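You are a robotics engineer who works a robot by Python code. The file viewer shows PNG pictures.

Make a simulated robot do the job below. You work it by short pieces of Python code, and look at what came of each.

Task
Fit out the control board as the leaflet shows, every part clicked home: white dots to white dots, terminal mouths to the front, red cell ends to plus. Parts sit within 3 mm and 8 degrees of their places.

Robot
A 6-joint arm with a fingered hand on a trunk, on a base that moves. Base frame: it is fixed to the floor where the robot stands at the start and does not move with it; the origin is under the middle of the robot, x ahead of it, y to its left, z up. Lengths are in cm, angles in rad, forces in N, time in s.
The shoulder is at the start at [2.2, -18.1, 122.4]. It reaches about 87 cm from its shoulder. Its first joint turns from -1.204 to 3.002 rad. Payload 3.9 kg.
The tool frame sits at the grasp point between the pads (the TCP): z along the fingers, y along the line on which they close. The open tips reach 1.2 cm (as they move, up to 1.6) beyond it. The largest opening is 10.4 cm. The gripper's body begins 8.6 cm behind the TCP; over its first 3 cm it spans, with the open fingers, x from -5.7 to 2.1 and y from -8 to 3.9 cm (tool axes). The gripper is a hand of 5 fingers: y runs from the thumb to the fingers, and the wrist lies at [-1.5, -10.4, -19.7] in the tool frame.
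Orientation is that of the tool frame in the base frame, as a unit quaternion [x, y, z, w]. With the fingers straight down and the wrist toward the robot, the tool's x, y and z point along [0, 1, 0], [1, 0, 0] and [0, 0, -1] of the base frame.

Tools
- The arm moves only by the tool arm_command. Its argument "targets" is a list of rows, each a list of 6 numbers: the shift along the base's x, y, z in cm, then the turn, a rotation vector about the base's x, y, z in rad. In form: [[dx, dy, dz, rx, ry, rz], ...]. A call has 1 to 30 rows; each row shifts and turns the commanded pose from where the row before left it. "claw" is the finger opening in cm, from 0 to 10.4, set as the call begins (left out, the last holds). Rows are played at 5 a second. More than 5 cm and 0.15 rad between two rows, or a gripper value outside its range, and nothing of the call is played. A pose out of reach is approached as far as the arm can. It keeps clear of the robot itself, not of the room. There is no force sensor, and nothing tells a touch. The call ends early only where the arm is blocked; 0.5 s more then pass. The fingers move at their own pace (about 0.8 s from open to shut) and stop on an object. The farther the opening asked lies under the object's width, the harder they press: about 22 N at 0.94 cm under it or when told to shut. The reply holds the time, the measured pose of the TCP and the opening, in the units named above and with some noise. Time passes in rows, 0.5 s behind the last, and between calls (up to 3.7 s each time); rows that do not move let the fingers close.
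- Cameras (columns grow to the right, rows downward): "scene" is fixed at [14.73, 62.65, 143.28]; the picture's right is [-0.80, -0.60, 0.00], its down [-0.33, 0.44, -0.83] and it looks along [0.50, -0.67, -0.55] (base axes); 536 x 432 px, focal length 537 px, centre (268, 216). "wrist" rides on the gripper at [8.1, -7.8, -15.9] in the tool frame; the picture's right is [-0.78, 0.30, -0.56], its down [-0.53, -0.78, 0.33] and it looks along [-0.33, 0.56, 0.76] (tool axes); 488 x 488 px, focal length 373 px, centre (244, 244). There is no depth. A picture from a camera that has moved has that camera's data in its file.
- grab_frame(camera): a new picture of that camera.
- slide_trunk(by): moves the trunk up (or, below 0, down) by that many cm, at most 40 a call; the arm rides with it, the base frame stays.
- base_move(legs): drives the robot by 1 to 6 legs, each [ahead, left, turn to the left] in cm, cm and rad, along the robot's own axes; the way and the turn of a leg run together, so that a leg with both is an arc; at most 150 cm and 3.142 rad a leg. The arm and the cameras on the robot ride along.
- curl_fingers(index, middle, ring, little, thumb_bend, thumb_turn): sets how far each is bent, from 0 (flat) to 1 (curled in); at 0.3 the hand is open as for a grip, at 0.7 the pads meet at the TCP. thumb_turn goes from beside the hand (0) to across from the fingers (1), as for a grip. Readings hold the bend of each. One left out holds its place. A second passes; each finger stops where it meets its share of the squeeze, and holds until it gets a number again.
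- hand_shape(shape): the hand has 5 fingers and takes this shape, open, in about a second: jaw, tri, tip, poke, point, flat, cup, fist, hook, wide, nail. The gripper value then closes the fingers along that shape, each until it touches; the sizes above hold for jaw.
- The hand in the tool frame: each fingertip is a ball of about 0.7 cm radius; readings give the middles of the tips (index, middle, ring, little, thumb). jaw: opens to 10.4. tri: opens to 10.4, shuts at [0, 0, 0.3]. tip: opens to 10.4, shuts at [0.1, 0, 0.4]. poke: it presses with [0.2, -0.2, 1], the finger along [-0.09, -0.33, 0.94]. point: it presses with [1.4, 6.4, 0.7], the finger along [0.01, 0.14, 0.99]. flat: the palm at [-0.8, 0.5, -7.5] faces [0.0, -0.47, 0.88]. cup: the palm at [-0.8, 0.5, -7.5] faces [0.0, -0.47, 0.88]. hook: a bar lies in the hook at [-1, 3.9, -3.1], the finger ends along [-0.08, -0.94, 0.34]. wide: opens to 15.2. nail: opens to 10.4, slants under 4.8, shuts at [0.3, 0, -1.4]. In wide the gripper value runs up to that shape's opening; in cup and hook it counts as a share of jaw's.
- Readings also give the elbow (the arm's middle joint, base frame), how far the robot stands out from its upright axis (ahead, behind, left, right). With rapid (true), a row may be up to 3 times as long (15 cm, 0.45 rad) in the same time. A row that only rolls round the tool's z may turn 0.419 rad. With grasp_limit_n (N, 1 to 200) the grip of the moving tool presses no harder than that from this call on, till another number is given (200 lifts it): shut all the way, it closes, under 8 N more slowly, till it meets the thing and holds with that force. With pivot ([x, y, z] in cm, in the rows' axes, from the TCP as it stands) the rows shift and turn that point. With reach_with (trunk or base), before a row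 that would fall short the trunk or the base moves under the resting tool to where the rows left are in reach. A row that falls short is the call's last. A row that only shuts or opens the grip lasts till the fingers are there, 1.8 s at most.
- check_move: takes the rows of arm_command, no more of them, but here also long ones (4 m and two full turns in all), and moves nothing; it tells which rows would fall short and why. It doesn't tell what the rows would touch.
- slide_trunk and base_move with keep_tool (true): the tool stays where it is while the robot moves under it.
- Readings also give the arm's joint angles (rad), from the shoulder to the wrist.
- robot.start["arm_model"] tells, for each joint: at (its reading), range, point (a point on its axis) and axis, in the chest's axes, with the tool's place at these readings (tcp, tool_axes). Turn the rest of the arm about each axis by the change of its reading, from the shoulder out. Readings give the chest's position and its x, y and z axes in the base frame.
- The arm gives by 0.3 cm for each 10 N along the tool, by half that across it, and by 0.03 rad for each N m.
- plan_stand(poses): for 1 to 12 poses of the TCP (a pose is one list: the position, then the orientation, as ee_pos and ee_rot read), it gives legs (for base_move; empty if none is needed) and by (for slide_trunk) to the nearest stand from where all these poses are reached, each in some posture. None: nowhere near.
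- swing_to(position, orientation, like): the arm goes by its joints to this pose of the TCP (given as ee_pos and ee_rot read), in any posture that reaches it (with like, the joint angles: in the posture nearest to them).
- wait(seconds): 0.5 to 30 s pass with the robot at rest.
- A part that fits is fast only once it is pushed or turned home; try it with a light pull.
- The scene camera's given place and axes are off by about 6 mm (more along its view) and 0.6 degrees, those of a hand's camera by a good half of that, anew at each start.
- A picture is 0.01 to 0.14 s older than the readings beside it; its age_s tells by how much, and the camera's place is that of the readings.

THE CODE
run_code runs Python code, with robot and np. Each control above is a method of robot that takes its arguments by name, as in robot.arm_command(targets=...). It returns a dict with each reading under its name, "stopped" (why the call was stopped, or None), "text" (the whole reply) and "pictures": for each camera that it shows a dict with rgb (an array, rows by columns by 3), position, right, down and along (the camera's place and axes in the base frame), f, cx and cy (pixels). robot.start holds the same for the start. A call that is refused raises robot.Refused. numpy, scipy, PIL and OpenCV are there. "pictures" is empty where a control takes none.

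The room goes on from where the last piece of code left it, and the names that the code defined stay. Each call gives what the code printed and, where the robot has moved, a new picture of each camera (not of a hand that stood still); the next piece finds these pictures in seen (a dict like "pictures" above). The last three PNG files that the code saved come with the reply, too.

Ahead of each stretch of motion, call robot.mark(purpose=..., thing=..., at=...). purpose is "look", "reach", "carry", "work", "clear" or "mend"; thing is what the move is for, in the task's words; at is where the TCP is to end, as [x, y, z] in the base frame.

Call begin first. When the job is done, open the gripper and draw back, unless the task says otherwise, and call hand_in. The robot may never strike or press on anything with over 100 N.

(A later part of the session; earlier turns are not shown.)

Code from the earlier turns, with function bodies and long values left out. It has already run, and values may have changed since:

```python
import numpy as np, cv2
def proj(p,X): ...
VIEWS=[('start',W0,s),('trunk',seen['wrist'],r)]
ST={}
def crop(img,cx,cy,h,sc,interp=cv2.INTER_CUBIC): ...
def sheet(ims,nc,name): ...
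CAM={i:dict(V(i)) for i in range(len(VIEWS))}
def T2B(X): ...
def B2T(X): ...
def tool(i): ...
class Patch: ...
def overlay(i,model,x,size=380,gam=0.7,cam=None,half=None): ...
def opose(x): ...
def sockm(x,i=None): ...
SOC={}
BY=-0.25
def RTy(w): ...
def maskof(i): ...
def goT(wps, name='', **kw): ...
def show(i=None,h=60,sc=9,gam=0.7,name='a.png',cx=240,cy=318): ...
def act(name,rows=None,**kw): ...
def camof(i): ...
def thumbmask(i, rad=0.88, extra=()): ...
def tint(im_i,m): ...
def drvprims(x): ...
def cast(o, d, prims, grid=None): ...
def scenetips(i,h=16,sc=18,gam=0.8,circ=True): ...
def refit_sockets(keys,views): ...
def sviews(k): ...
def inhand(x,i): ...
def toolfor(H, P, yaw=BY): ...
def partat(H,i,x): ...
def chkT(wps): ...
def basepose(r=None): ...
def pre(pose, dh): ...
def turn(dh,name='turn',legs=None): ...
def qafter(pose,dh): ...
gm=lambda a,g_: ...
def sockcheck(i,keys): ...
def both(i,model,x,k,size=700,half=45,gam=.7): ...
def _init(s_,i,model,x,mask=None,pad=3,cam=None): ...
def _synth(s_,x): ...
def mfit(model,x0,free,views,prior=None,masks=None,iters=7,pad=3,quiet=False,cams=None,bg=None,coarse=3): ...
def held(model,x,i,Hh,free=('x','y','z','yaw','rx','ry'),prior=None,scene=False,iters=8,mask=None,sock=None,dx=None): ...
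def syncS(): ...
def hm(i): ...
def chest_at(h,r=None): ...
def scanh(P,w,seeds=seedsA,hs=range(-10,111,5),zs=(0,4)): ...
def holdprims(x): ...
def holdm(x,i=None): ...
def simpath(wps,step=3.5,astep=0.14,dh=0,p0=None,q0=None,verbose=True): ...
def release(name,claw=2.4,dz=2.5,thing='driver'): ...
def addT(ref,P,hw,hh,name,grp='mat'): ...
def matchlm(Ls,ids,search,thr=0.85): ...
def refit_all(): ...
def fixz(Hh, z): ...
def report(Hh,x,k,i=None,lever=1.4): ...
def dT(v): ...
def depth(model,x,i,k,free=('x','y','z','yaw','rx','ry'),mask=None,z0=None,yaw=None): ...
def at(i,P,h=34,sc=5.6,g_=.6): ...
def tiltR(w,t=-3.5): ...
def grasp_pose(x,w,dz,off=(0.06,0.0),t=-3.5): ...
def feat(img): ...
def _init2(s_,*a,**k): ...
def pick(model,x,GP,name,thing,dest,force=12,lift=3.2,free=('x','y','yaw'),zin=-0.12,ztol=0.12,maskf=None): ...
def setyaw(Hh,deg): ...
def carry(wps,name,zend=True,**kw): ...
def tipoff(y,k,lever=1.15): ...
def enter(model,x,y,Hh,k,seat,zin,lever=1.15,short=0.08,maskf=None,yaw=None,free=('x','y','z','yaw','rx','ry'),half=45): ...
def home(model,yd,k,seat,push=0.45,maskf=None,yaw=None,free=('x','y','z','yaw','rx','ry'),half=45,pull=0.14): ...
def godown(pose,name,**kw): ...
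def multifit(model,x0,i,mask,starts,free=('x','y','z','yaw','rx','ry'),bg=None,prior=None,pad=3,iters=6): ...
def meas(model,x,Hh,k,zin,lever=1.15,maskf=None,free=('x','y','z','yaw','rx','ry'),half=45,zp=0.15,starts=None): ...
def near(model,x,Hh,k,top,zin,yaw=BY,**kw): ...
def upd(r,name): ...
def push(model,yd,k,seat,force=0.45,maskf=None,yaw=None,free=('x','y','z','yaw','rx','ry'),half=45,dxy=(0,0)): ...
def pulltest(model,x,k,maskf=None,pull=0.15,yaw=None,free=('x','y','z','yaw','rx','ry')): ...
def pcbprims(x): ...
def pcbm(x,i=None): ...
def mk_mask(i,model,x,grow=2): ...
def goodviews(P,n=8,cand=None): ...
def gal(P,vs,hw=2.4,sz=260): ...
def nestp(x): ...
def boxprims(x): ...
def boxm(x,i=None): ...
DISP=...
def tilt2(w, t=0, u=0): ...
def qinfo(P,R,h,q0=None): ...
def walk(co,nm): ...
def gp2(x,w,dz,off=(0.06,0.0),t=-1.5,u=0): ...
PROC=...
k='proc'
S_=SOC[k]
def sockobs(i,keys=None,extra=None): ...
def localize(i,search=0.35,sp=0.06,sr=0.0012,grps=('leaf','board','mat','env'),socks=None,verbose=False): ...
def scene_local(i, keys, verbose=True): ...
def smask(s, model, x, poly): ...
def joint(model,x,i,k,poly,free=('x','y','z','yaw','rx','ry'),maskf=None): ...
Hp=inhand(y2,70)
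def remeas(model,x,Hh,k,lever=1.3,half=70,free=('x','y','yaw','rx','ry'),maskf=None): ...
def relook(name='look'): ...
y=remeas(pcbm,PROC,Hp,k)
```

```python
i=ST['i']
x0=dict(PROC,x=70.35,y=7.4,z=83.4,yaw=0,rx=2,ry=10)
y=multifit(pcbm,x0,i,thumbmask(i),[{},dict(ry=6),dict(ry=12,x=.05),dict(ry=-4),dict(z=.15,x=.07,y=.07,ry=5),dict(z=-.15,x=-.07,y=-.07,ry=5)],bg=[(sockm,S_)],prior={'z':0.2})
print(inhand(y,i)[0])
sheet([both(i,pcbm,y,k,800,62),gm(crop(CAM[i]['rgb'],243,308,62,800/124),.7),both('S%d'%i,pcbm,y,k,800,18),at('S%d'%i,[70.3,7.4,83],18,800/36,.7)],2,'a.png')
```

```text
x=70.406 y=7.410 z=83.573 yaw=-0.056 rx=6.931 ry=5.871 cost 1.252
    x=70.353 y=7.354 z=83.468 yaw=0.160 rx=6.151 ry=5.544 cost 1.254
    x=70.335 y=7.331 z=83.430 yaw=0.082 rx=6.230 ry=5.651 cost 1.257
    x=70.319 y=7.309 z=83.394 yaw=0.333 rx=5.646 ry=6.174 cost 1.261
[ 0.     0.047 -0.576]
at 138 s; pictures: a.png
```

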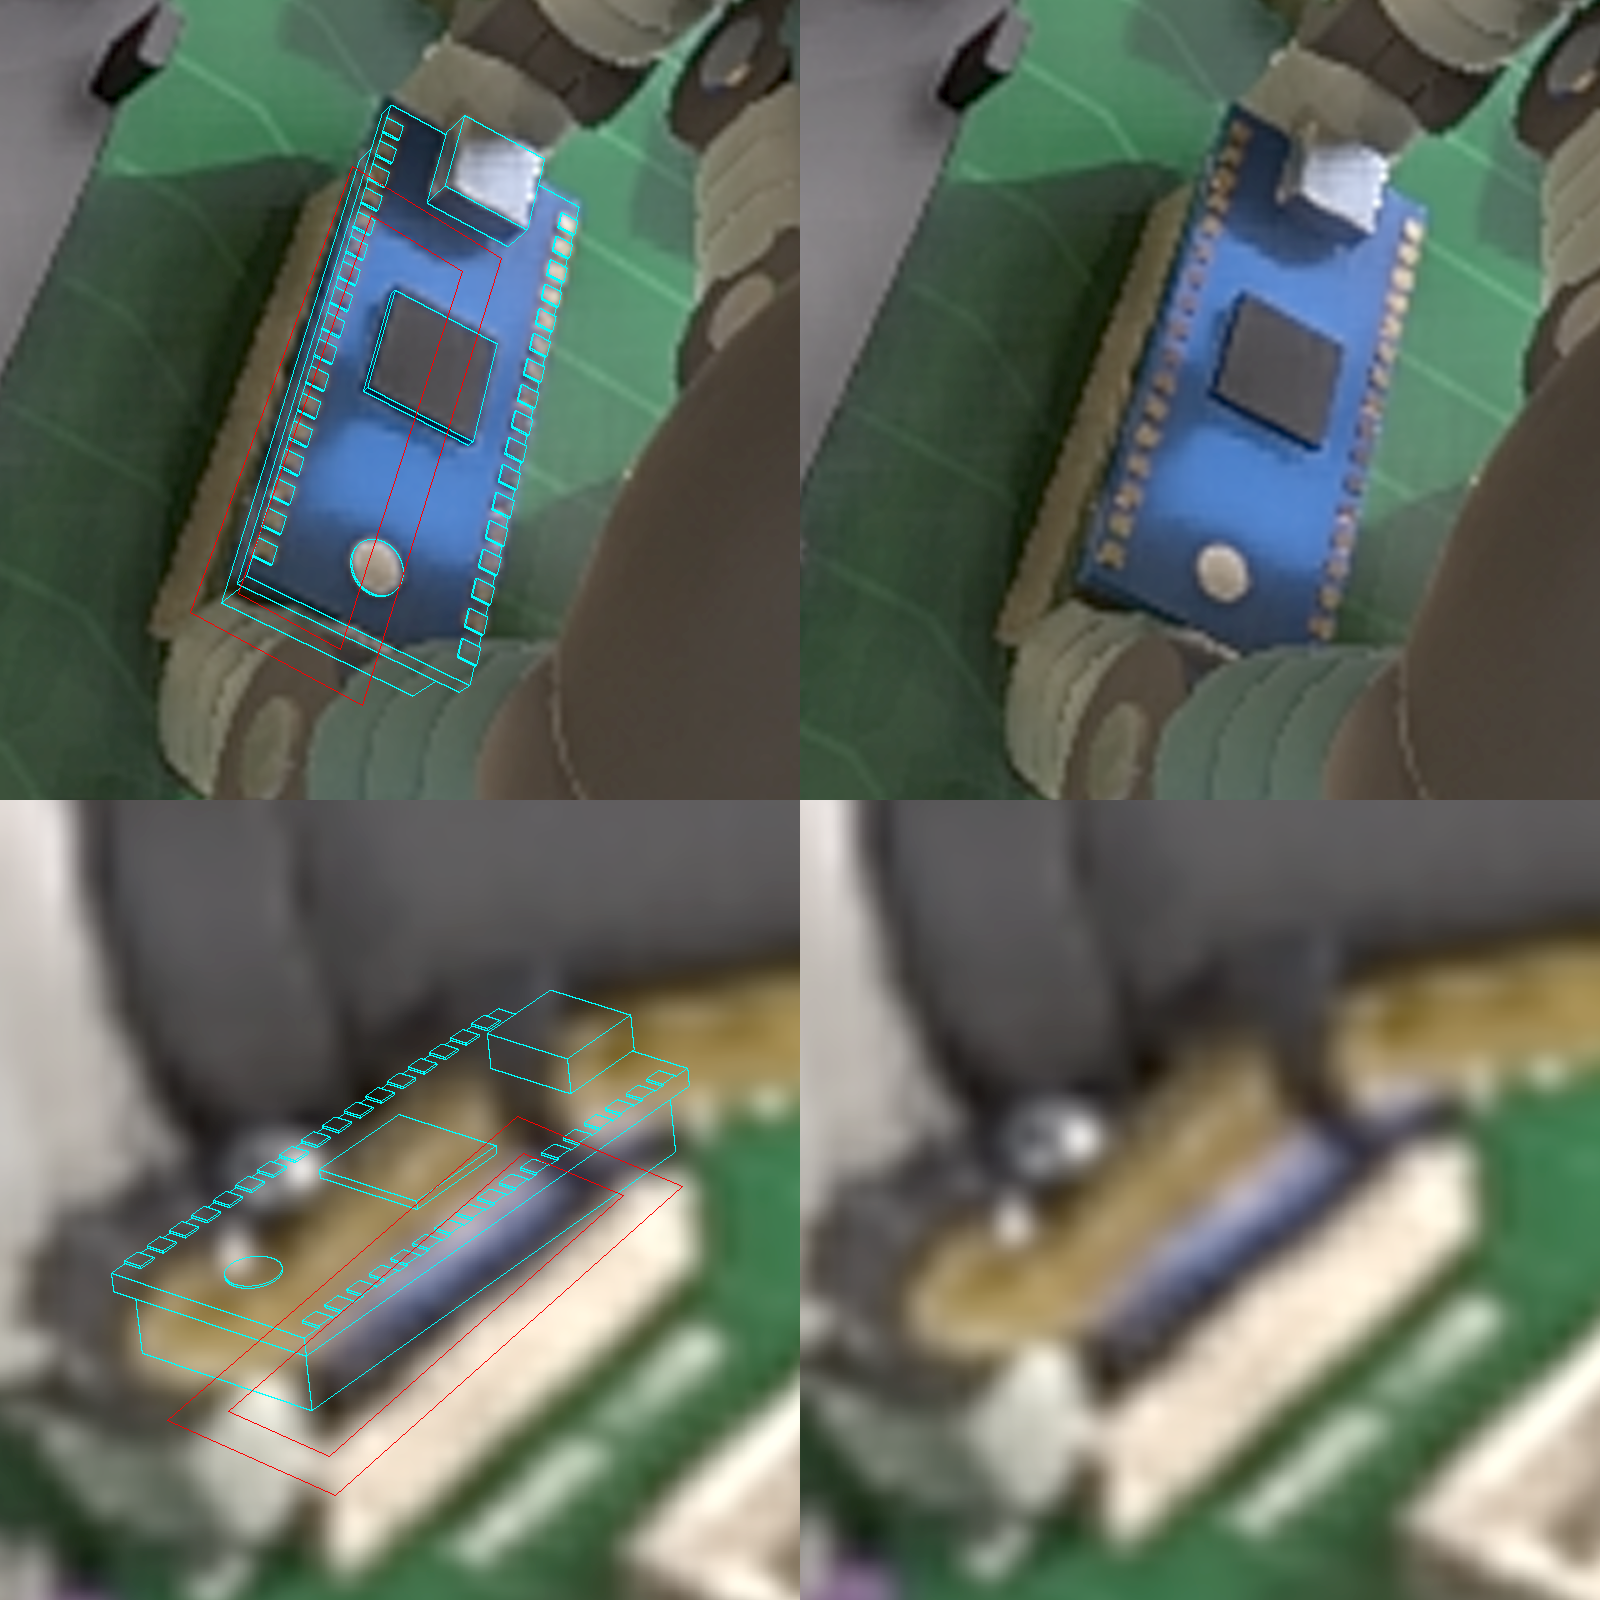

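```python
robot.mark(purpose='mend',thing='processor',at=(ST['p']+[0,0,1.9]).tolist())
r=act('open proc',[[0.]*6,[0.]*6,dT([0,0,0.7]),dT([0,0,1.2]),[0.]*6],claw=5.1)
i=ST['i']
x0=dict(PROC,x=S_['x'],y=S_['y'],z=83.06,yaw=BY,rx=0,ry=0)
y=multifit(pcbm,x0,i,thumbmask(i),[{},dict(z=.3,rx=5,ry=4),dict(z=.2,rx=4)],bg=[(sockm,S_)],prior={'z':0.2})
sheet([both(i,pcbm,y,k,800,62),both('S%d'%i,pcbm,y,k,800,18)],2,'a.png')
```

```text
loc [3, 6, 1, 3] med 0.13 out 1 [ 0.148 -0.131  0.046] [ 1.2 -0.9 -0.2]
open proc #77 t 139.4 T-tcp [70.228  7.455 84.825] err [-0.243 -0.032  0.258] rot [  1.61  -3.36 -90.05] w 5.09 idx [0.04 3.29 0.39] th [-0.02 -3.29  0.31] stop None
    x=70.310 y=7.159 z=83.348 yaw=0.236 rx=11.467 ry=4.546 cost 1.018
    x=70.228 y=7.054 z=83.136 yaw=0.419 rx=10.633 ry=3.937 cost 1.042
    x=70.232 y=7.056 z=83.137 yaw=0.328 rx=10.569 ry=3.533 cost 1.044
at 139 s; pictures: scene, wrist, a.png
```

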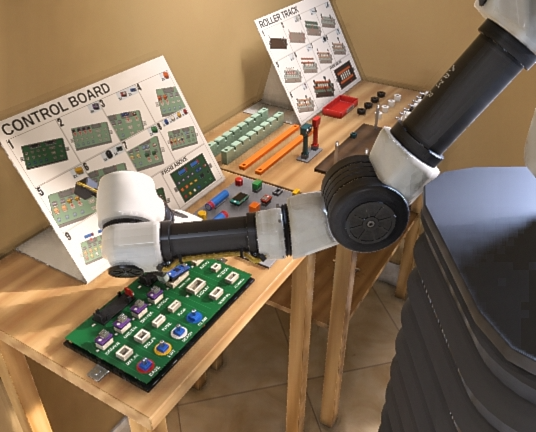

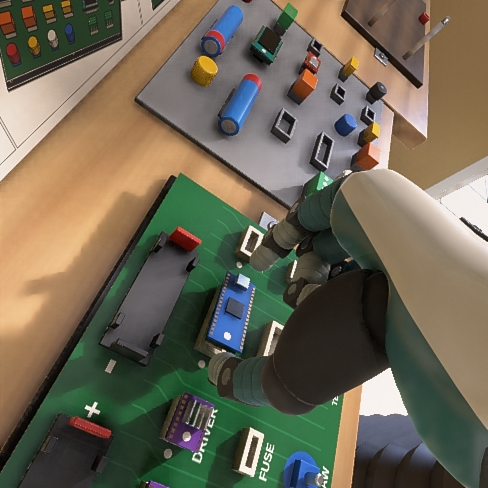

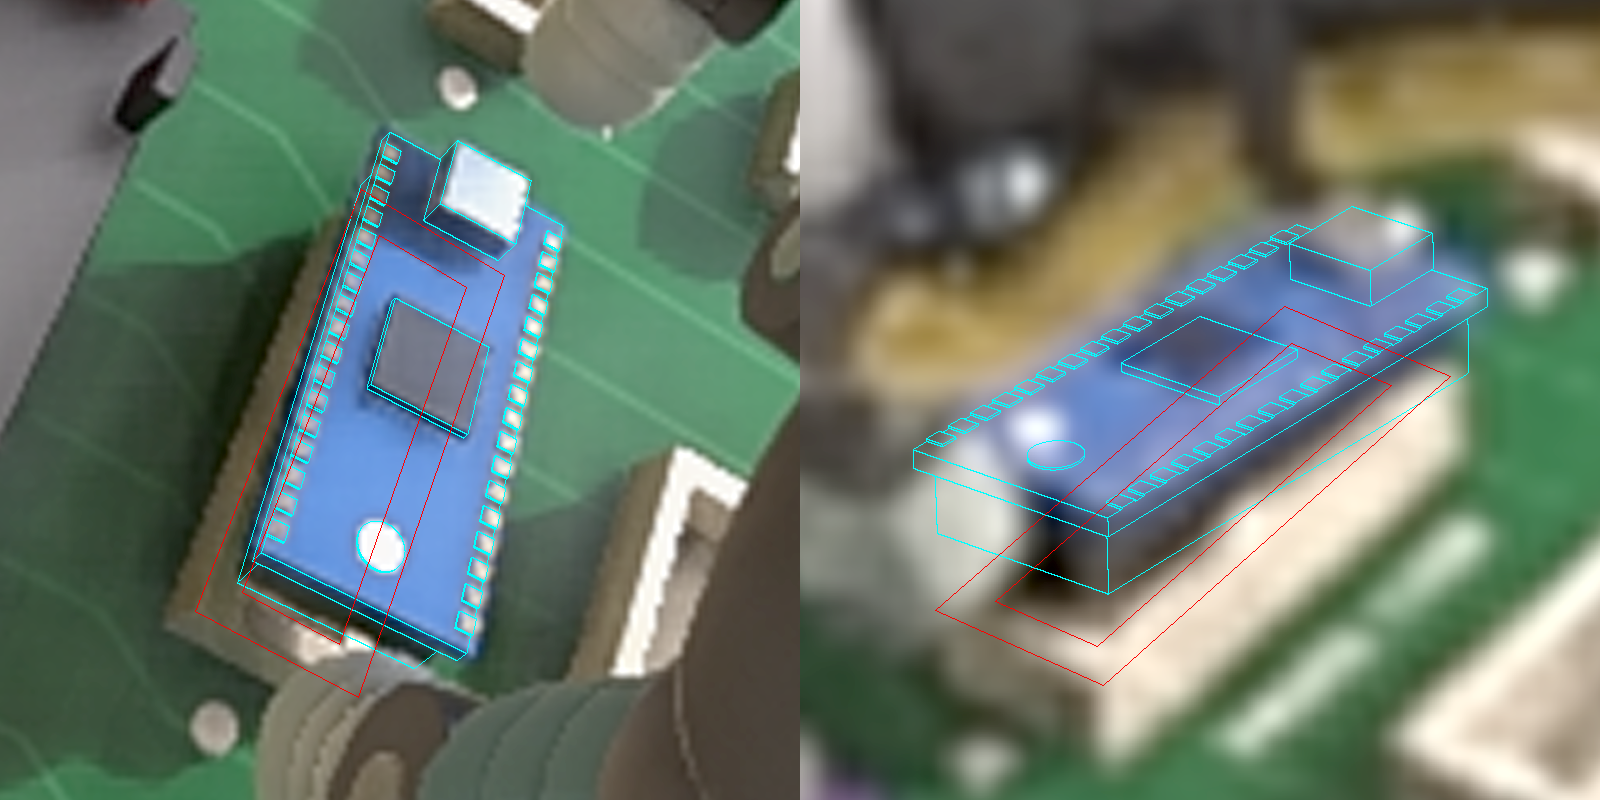

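```python
scene_local(i,['disp','buzz','t1','f2'])
PV2=[[-1.5,2.6,0],[-.2,2.6,0],[0.1,2.1,0],[.7,1.5,0],[.95,0,0],[.9,-1.5,0],[.3,-2.5,0],[-1.5,-2.5,0]]
y1=dict(y,x=y['x']+.06,y=y['y']+.07,z=y['z']+.13)
y2=joint(pcbm,y1,i,k,PV2)
y3=mfit(pcbm,y2,['x','y','z','yaw','rx','ry'],[i,'S%d'%i],masks={i:thumbmask(i),'S%d'%i:smask('S%d'%i,pcbm,y2,PV2)},bg=[(sockm,S_)],iters=6,coarse=0)
def plugc(x,pa,pb,L=1.34):
    pos,R=opose(x);return np.array([B2T(pos+R@[sa*pa,sb*pb,-L])-[S_['x'],S_['y'],S_['z']] for sa in(-1,1) for sb in(-1,1)])
print(plugc(y3,.45,1.75));print(plugc(y3,.83,2.15,.73))
sheet([both(i,pcbm,y3,k,800,62),both('S%d'%i,pcbm,y3,k,800,18),gm(crop(CAM[i]['rgb'],225,350,25,16),.5),at('S%d'%i,[70.3,8.6,82.8],10,40,.6)],2,'a.png')
```

```text
scene shift [[0.01, -0.24], [-0.0, 0.01], [0.03, -0.23], [0.17, -0.1]]
  two rays [70.375  7.235 83.491] [array([ 0. , -0.1]), array([-0.2,  0.2])]
x=70.372 y=7.233 yaw=0.040 rx=12.176 ry=4.076 rms 10.9 [77]
x=70.368 y=7.228 z=83.482 yaw=0.012 rx=12.297 ry=4.136 rms 10.8 [77, 'S77']
[[-0.486 -1.636 -0.476]
 [-0.432  1.784  0.267]
 [ 0.412 -1.636 -0.541]
 [ 0.465  1.784  0.202]]
[[-0.828 -2.157  0.06 ]
 [-0.762  2.045  0.974]
 [ 0.828 -2.157 -0.059]
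 [ 0.893  2.045  0.854]]
at 139 s; pictures: a.png
```

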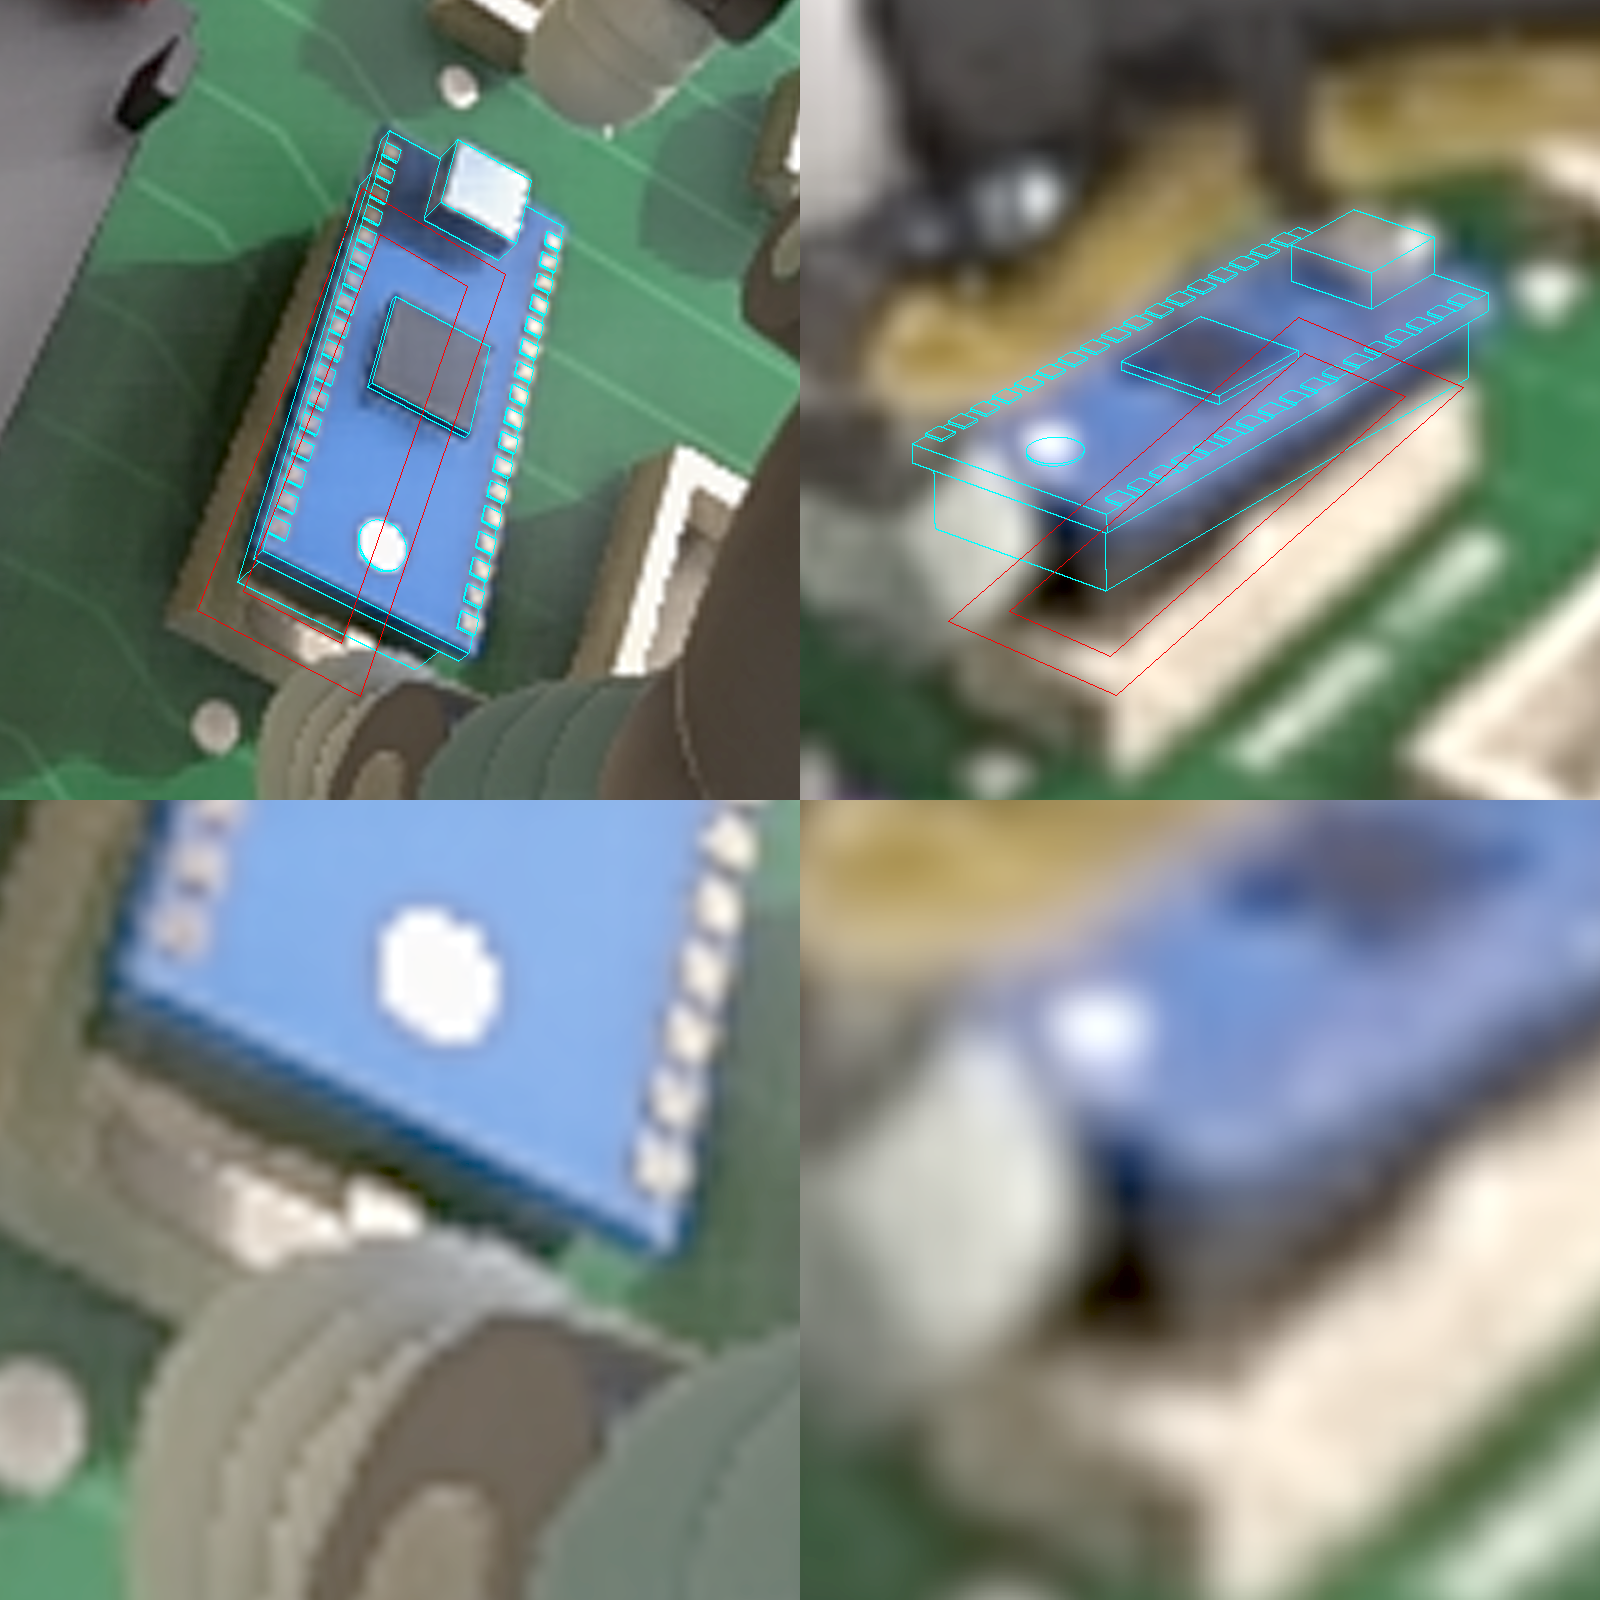

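```python
ST['ez']=0.27
robot.mark(purpose='work',thing='processor',at=T2B([70.25,7.7,84.2]).tolist())
r=act('level proc',[dT([0.02,0.2,0.05]),dT([0.02,0.2,0]),[0.]*6,dT([0,-0.05,-0.2]),dT([0,-0.06,-0.2]),dT([0,-0.04,-0.2]),[0.]*6],claw=0.3,grasp_limit_n=8)
print('force %.0f'%((ST['p'][2]-ST['cp'][2]-ST['ez'])/0.03))
i=ST['i']
def tipsmask(i,rad=0.88):
    m=thumbmask(i,rad);p,R=tool(i);f=np.array(VIEWS[i][2]['fingertips'])
    for off,rr in(([0,0,-0.05],.78),([0,.45,-.9],.85),([0,.9,-1.8],.95),([0,1.3,-2.7],1.0)):
        X=p+R@(f[0]+off);uv=proj(CAM[i],X);cv2.circle(m,(int(round(uv[0]*8-4)),int(round(uv[1]*8-4))),int(8*rr*372.8/np.linalg.norm(X-CAM[i]['position'])),1,-1,shift=3)
    return m|maskof(i)
x0=dict(PROC,x=S_['x'],y=S_['y'],z=83.06,yaw=BY,rx=0,ry=0)
y=multifit(pcbm,x0,i,tipsmask(i),[{},dict(z=.3,rx=8,ry=4,y=-.15),dict(z=.15,rx=4)],bg=[(sockm,S_)],prior={'z':0.1})
sheet([both(i,pcbm,y,k,800,62),both('S%d'%i,pcbm,y,k,800,18)],2,'a.png')
```

```text
loc [3, 5, 1, 3] med 0.15 out 1 [ 0.147 -0.07   0.064] [ 1.2 -1.  -1.7]
level proc #78 t 141.2 T-tcp [70.433  7.747 84.647] err [-0.078  0.011  0.63 ] rot [  1.62  -3.7  -90.1 ] w 2.27 idx [0.14 0.96 0.28] th [-0.01 -2.24  0.28] stop None
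force 12
    x=70.171 y=7.073 z=83.218 yaw=3.584 rx=7.514 ry=2.814 cost 1.401
    x=70.291 y=7.255 z=83.502 yaw=3.474 rx=7.483 ry=3.084 cost 1.402
    x=70.015 y=6.860 z=82.744 yaw=4.117 rx=5.445 ry=-0.005 cost 1.474
at 141 s; pictures: scene, wrist, a.png
```

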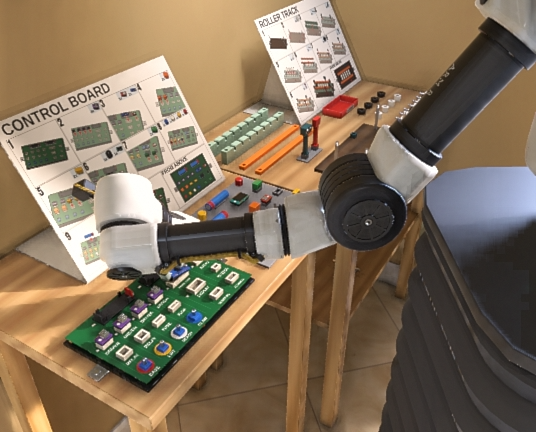

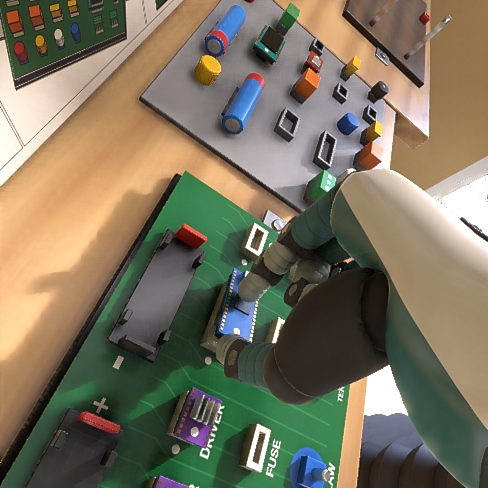

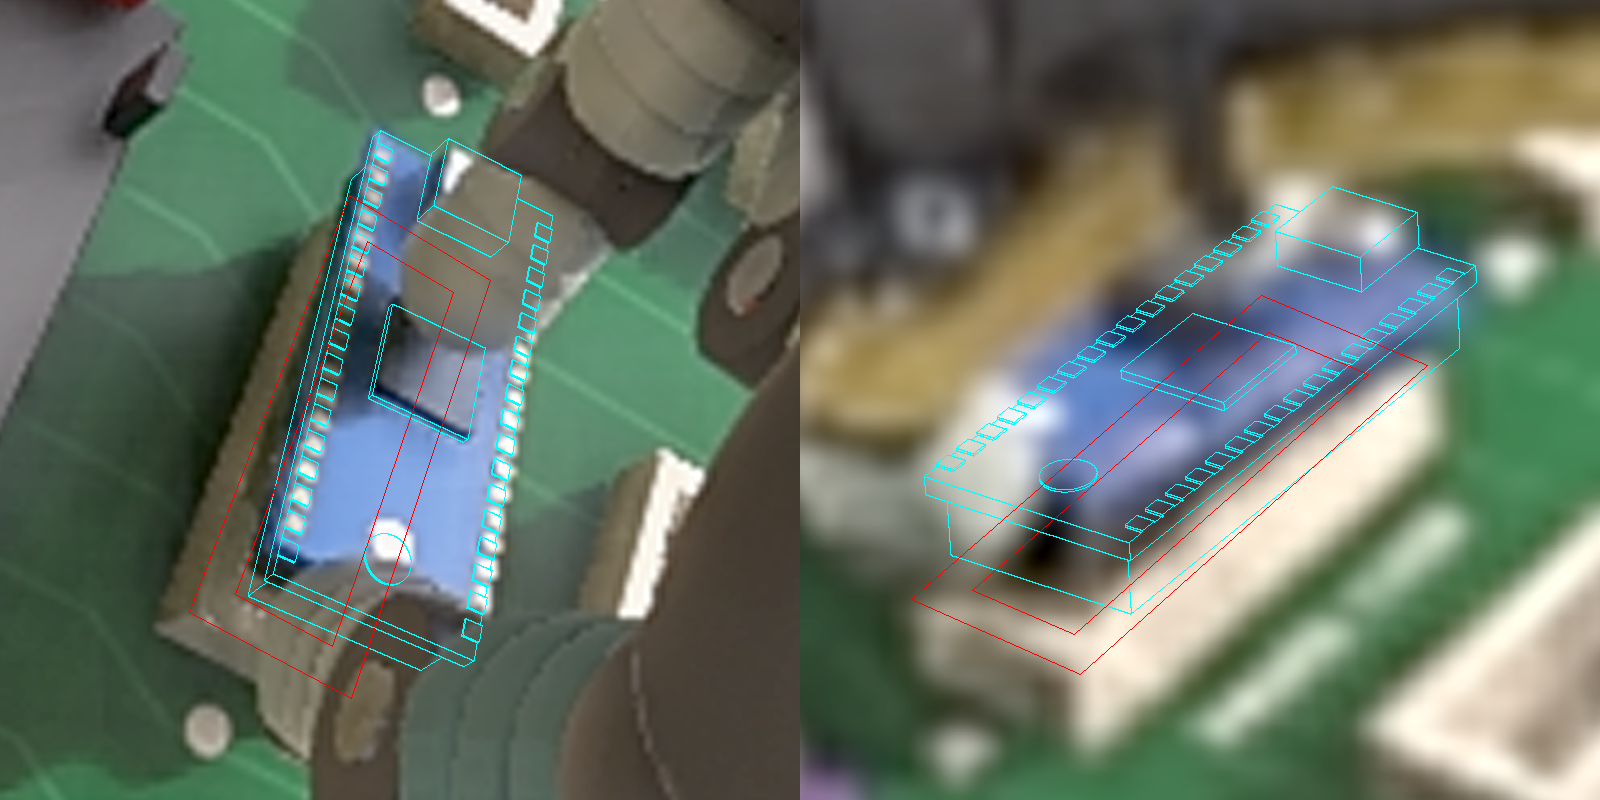

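```python
scene_local(i,['disp','buzz','t1','f2'])
x0=dict(y3)
y=multifit(pcbm,x0,i,tipsmask(i),[{},dict(yaw=3,y=-.05),dict(yaw=3,x=-.08,y=-.1,ry=-3),dict(yaw=2,rx=-2,x=-.05,y=-.1),dict(yaw=3,rx=2,y=-.15,ry=-6,x=-.1)],bg=[(sockm,S_)],prior={'z':0.05})
print(plugc(y,.45,1.75));print(plugc(y,.83,2.15,.73))
sheet([both(i,pcbm,y,k,800,62),both('S%d'%i,pcbm,y,k,800,18),gm(crop(CAM[i]['rgb'],235,310,62,800/124),.7),at('S%d'%i,[70.3,7.4,83.2],18,800/36,.7)],2,'a.png')
```

```text
scene shift [[-0.0, -0.2], [0.0, 0.0], [0.05, -0.26], [0.18, -0.09]]
    x=70.286 y=7.188 z=83.498 yaw=0.121 rx=14.426 ry=1.365 cost 1.301
    x=70.287 y=7.176 z=83.486 yaw=0.616 rx=13.471 ry=1.389 cost 1.305
    x=70.272 y=7.168 z=83.461 yaw=0.319 rx=14.120 ry=1.594 cost 1.308
    x=70.240 y=7.132 z=83.396 yaw=0.404 rx=13.923 ry=1.377 cost 1.311
[[-0.485 -1.614 -0.538]
 [-0.472  1.776  0.334]
 [ 0.414 -1.612 -0.559]
 [ 0.428  1.778  0.312]]
[[-0.852 -2.154 -0.038]
 [-0.836  2.01   1.033]
 [ 0.807 -2.151 -0.077]
 [ 0.824  2.014  0.994]]
at 141 s; pictures: a.png
```

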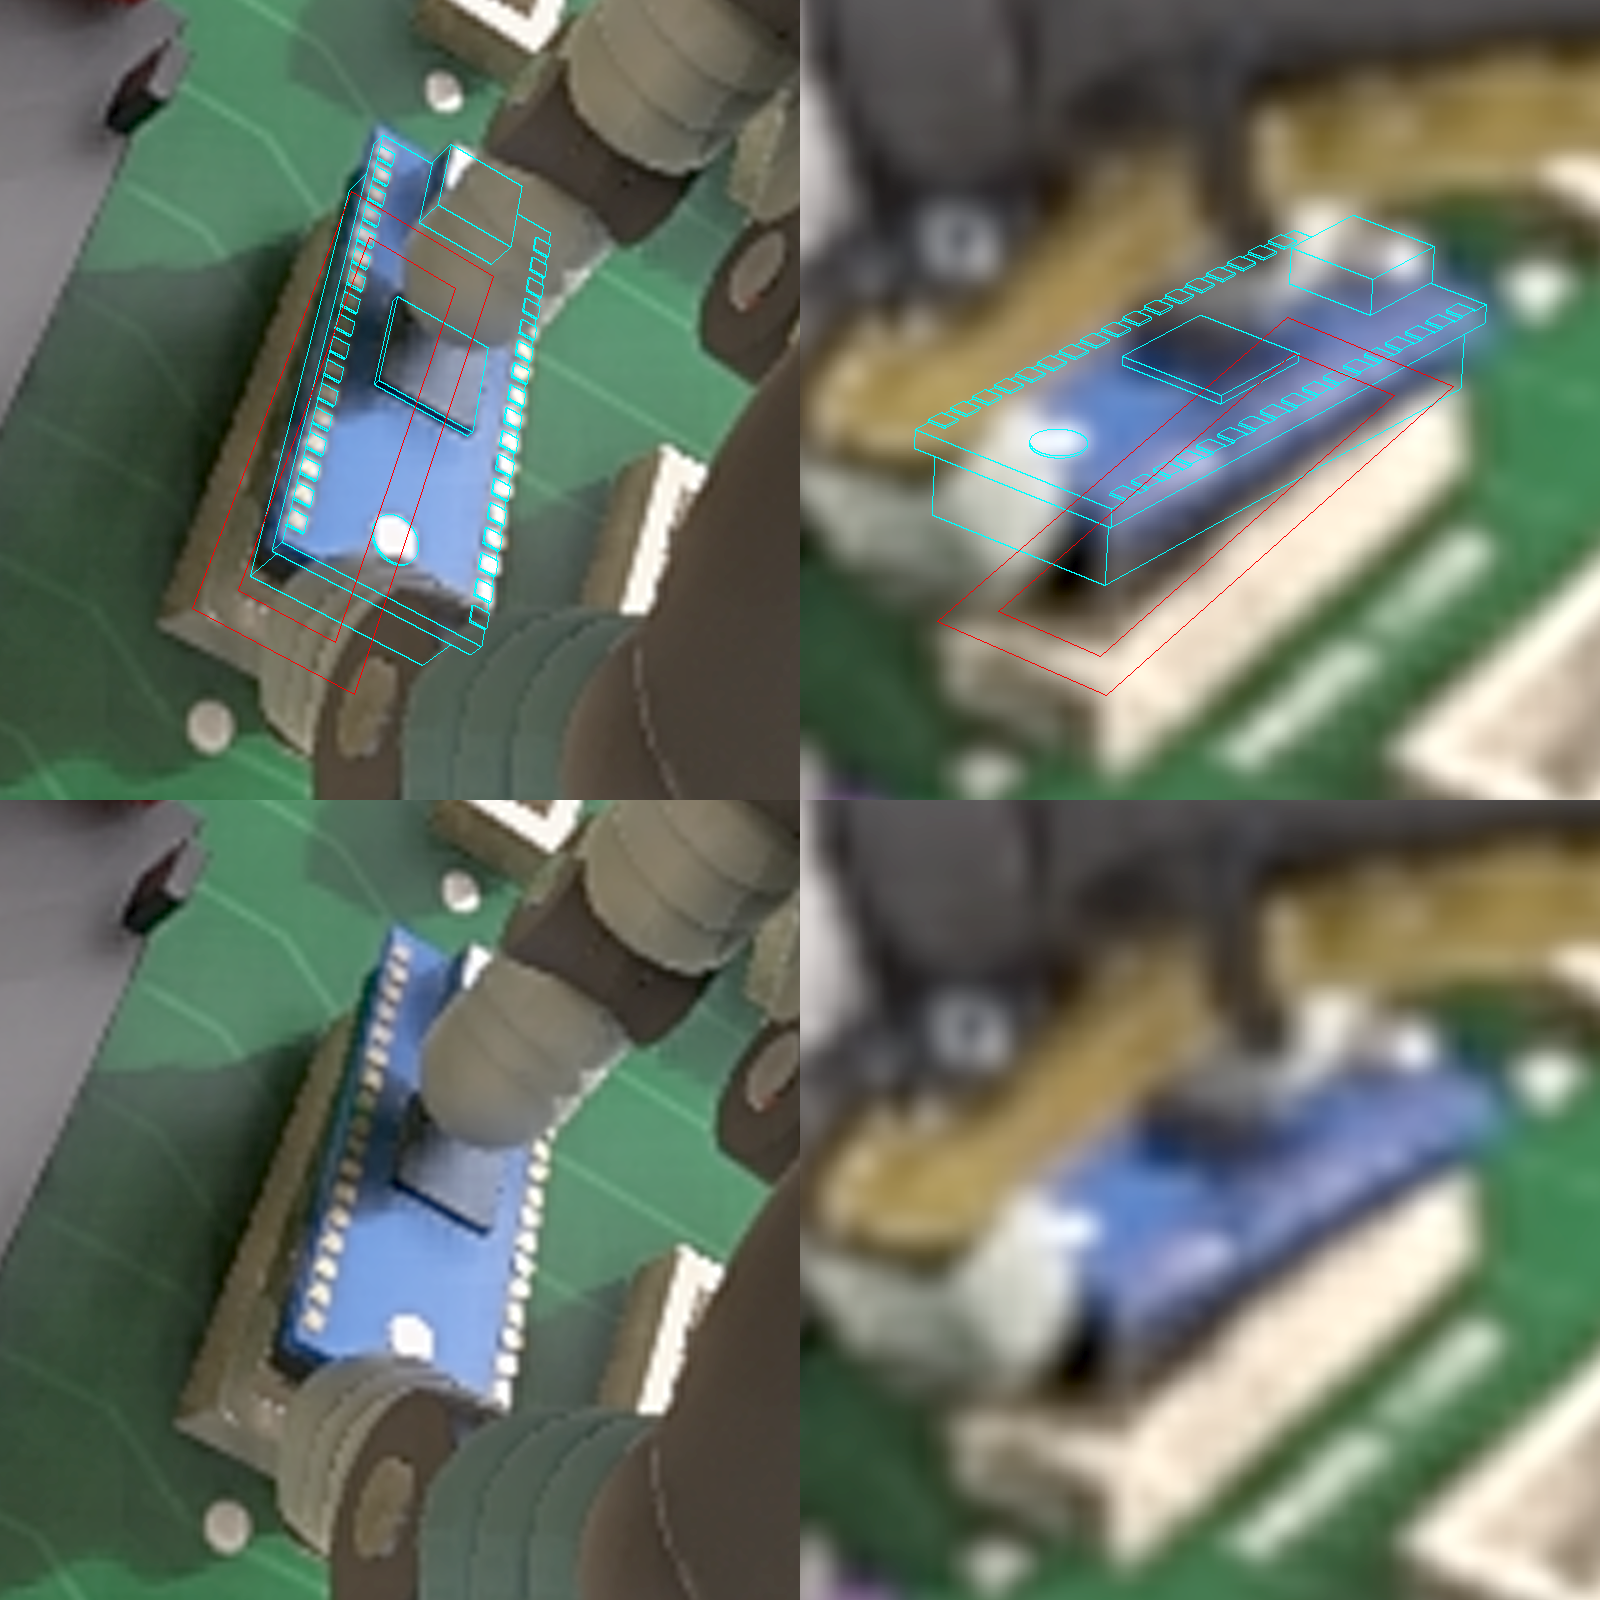

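```python
ims=[]
for j in(70,71,74,77,78,67):
    d=np.linalg.norm(CAM[j]['position']-T2B([75.5,-19.9,81.2]));h=2.8*373/d;im=np.ascontiguousarray(at(j,[75.5,-19.9,81.2],h,520/(2*h),.55));cv2.putText(im,'%d'%j,(3,16),0,.6,(255,0,255),2);ims.append(im)
for j in(65,66,62):
    d=np.linalg.norm(CAM[j]['position']-T2B([70.3,7.44,82]));h=2.8*373/d;im=np.ascontiguousarray(at(j,[70.3,7.44,82],h,520/(2*h),1.1));cv2.putText(im,'%d'%j,(3,16),0,.6,(255,0,255),2);ims.append(im)
sheet(ims,3,'a.png')
```

```text
at 141 s; pictures: a.png
```

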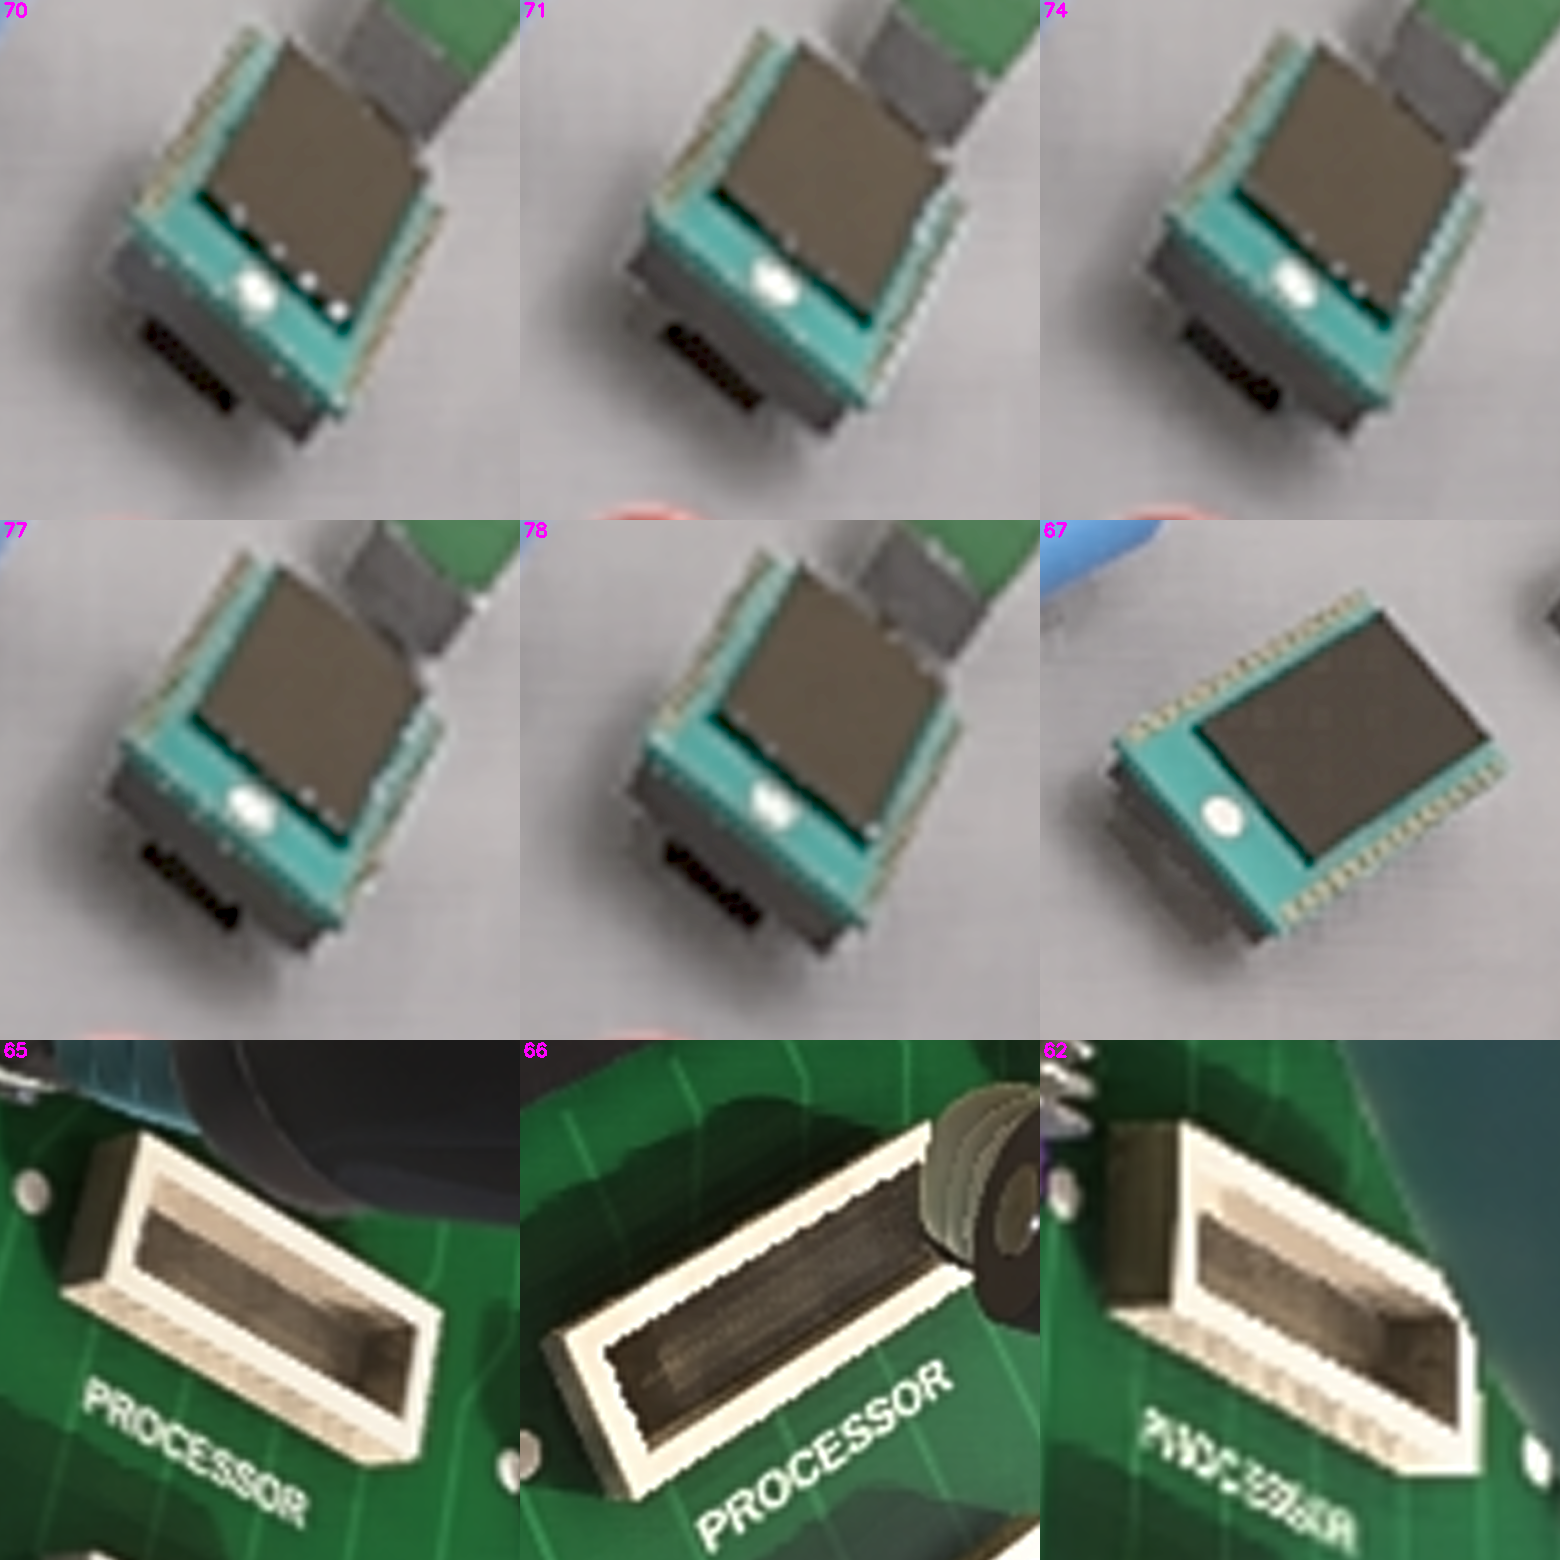

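```python
vsd=[9,50,67,68,70,71,74,77,0]
DISP.update(rx=0,ry=0)
DISP=mfit(pcbm,DISP,['x','y','z','yaw','a','b','i','hb','tp','na','nb','nh','hh'],vsd,masks={j:maskof(j) for j in vsd},iters=6,coarse=1)
DISP['nz']=DISP['hb']
DISP=mfit(pcbm,DISP,['x','y','z','yaw','a','b','i','hb','tp','na','nb','nh','hh'],vsd,masks={j:maskof(j) for j in vsd},iters=6,coarse=0)
print(DISP['z']-DISP['nz']-DISP['nh'])
sheet([overlay(j,pcbm,DISP,520,.55) for j in(70,77,50,0,68,9)],3,'a.png')
for n_ in('n1','n2'):mfit(sockm,SOC[n_],['h','dp','a','b','t','z'],[70,71,74,77,67,68][:4 if n_=='n1' else 4],masks={j:maskof(j) for j in range(60,79)},coarse=0)
```

```text
x=75.495 y=-19.862 z=81.821 yaw=-0.391 a=1.198 b=1.976 i=0.060 hb=0.662 tp=0.255 na=0.611 nb=1.261 nh=0.580 hh=0.159 rms 8.8 [9, 50, 67, 68, 70, 71, 74, 77, 0]
x=75.495 y=-19.862 z=81.823 yaw=-0.332 a=1.176 b=1.977 i=0.028 hb=0.625 tp=0.252 na=0.598 nb=1.217 nh=0.668 hh=0.156 rms 8.8 [9, 50, 67, 68, 70, 71, 74, 77, 0]
80.49420510814082
h=0.752 dp=0.788 a=0.546 b=1.839 t=0.245 z=81.196 rms 6.4 [70, 71, 74, 77]
h=0.761 dp=0.763 a=0.641 b=1.245 t=0.243 z=81.206 rms 4.2 [70, 71, 74, 77]
at 141 s; pictures: a.png
```

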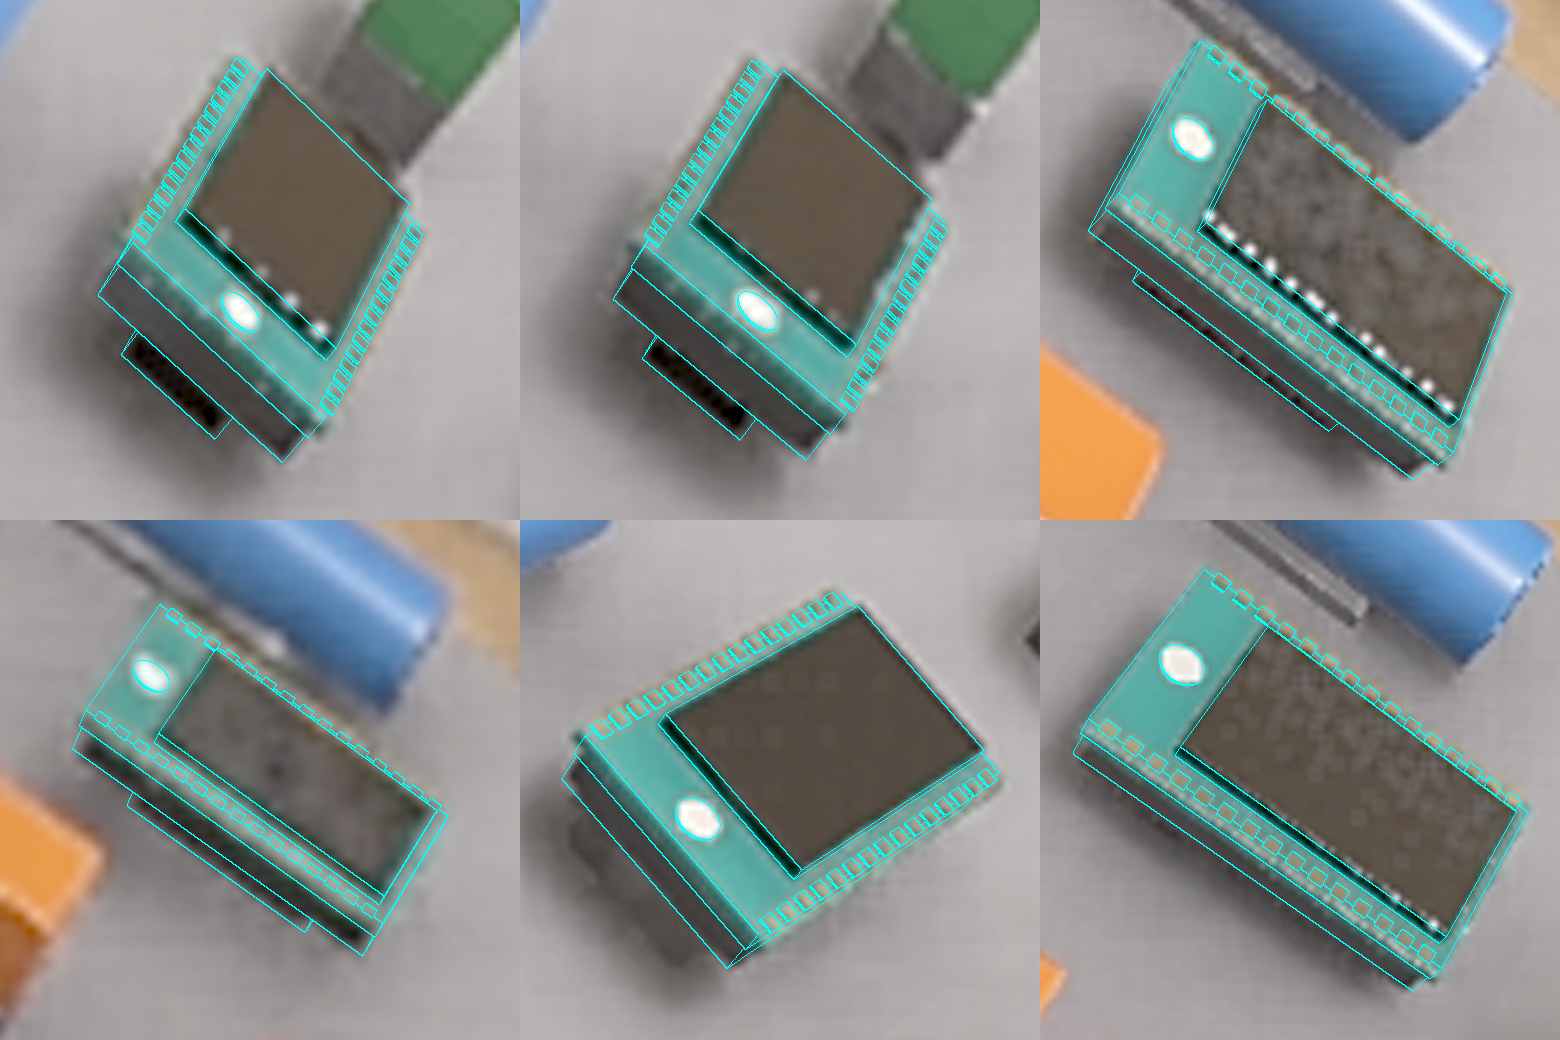

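```python
r=robot.arm_command(targets=[dT([0,0,0.55]),dT([-0.1,-0.08,0.45])],claw=3.3);ST['cp']=ST['cp']+np.array(dT([-0.1,-0.08,1.0]))[:3];print(r['stopped'],r['fingertips'])
r=act('level proc',[dT([-0.1,-0.1,0]),[0.]*6,dT([0,0,-0.3]),dT([0,0,-0.3]),dT([0,0,-0.28]),[0.]*6],claw=0.3,grasp_limit_n=15)
print('force %.0f'%((ST['p'][2]-ST['cp'][2]-ST['ez'])/0.03))
i=ST['i'];scene_local(i,['disp','buzz','t1','f2'])
x0=dict(PROC,x=S_['x'],y=S_['y'],z=83.48,yaw=BY,rx=0,ry=0)
y=multifit(pcbm,x0,i,tipsmask(i),[{},dict(rx=8,y=-.15),dict(rx=4,y=-.07),dict(z=-.4)],bg=[(sockm,S_)],prior={'z':0.05})
sheet([both(i,pcbm,y,k,800,62),both('S%d'%i,pcbm,y,k,800,18)],2,'a.png')
```

```text
None [[0.0, 2.27, 0.38], [-0.94, -0.46, -4.67], [-2.49, -0.63, -5.63], [-3.57, -0.82, -6.28], [-0.06, -2.42, 0.26]]
  loc [2, 7, 1, 0] med 0.14 out 1 [0.1   0.009 0.069] [ 1.4 -0.3  1.9]
level proc #79 t 143.9 T-tcp [70.16   7.814 84.659] err [-0.151  0.257  0.521] rot [  1.66  -3.21 -90.22] w 1.33 idx [0.35 0.7  0.32] th [ 0.11 -1.82  0.28] stop None
force 8
  scene shift [[0.07, -0.29], [-0.01, 0.02], [0.04, -0.25], [0.08, -0.12]]
    x=70.306 y=7.500 z=83.521 yaw=0.482 rx=-1.334 ry=-0.482 cost 1.426
    x=70.289 y=7.425 z=83.492 yaw=-1.706 rx=3.763 ry=-2.439 cost 1.506
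    x=70.260 y=7.372 z=83.418 yaw=-2.534 rx=5.616 ry=-3.459 cost 1.516
    x=70.159 y=7.427 z=83.172 yaw=-3.877 rx=12.323 ry=3.301 cost 1.554
at 144 s; pictures: scene, wrist, a.png
```

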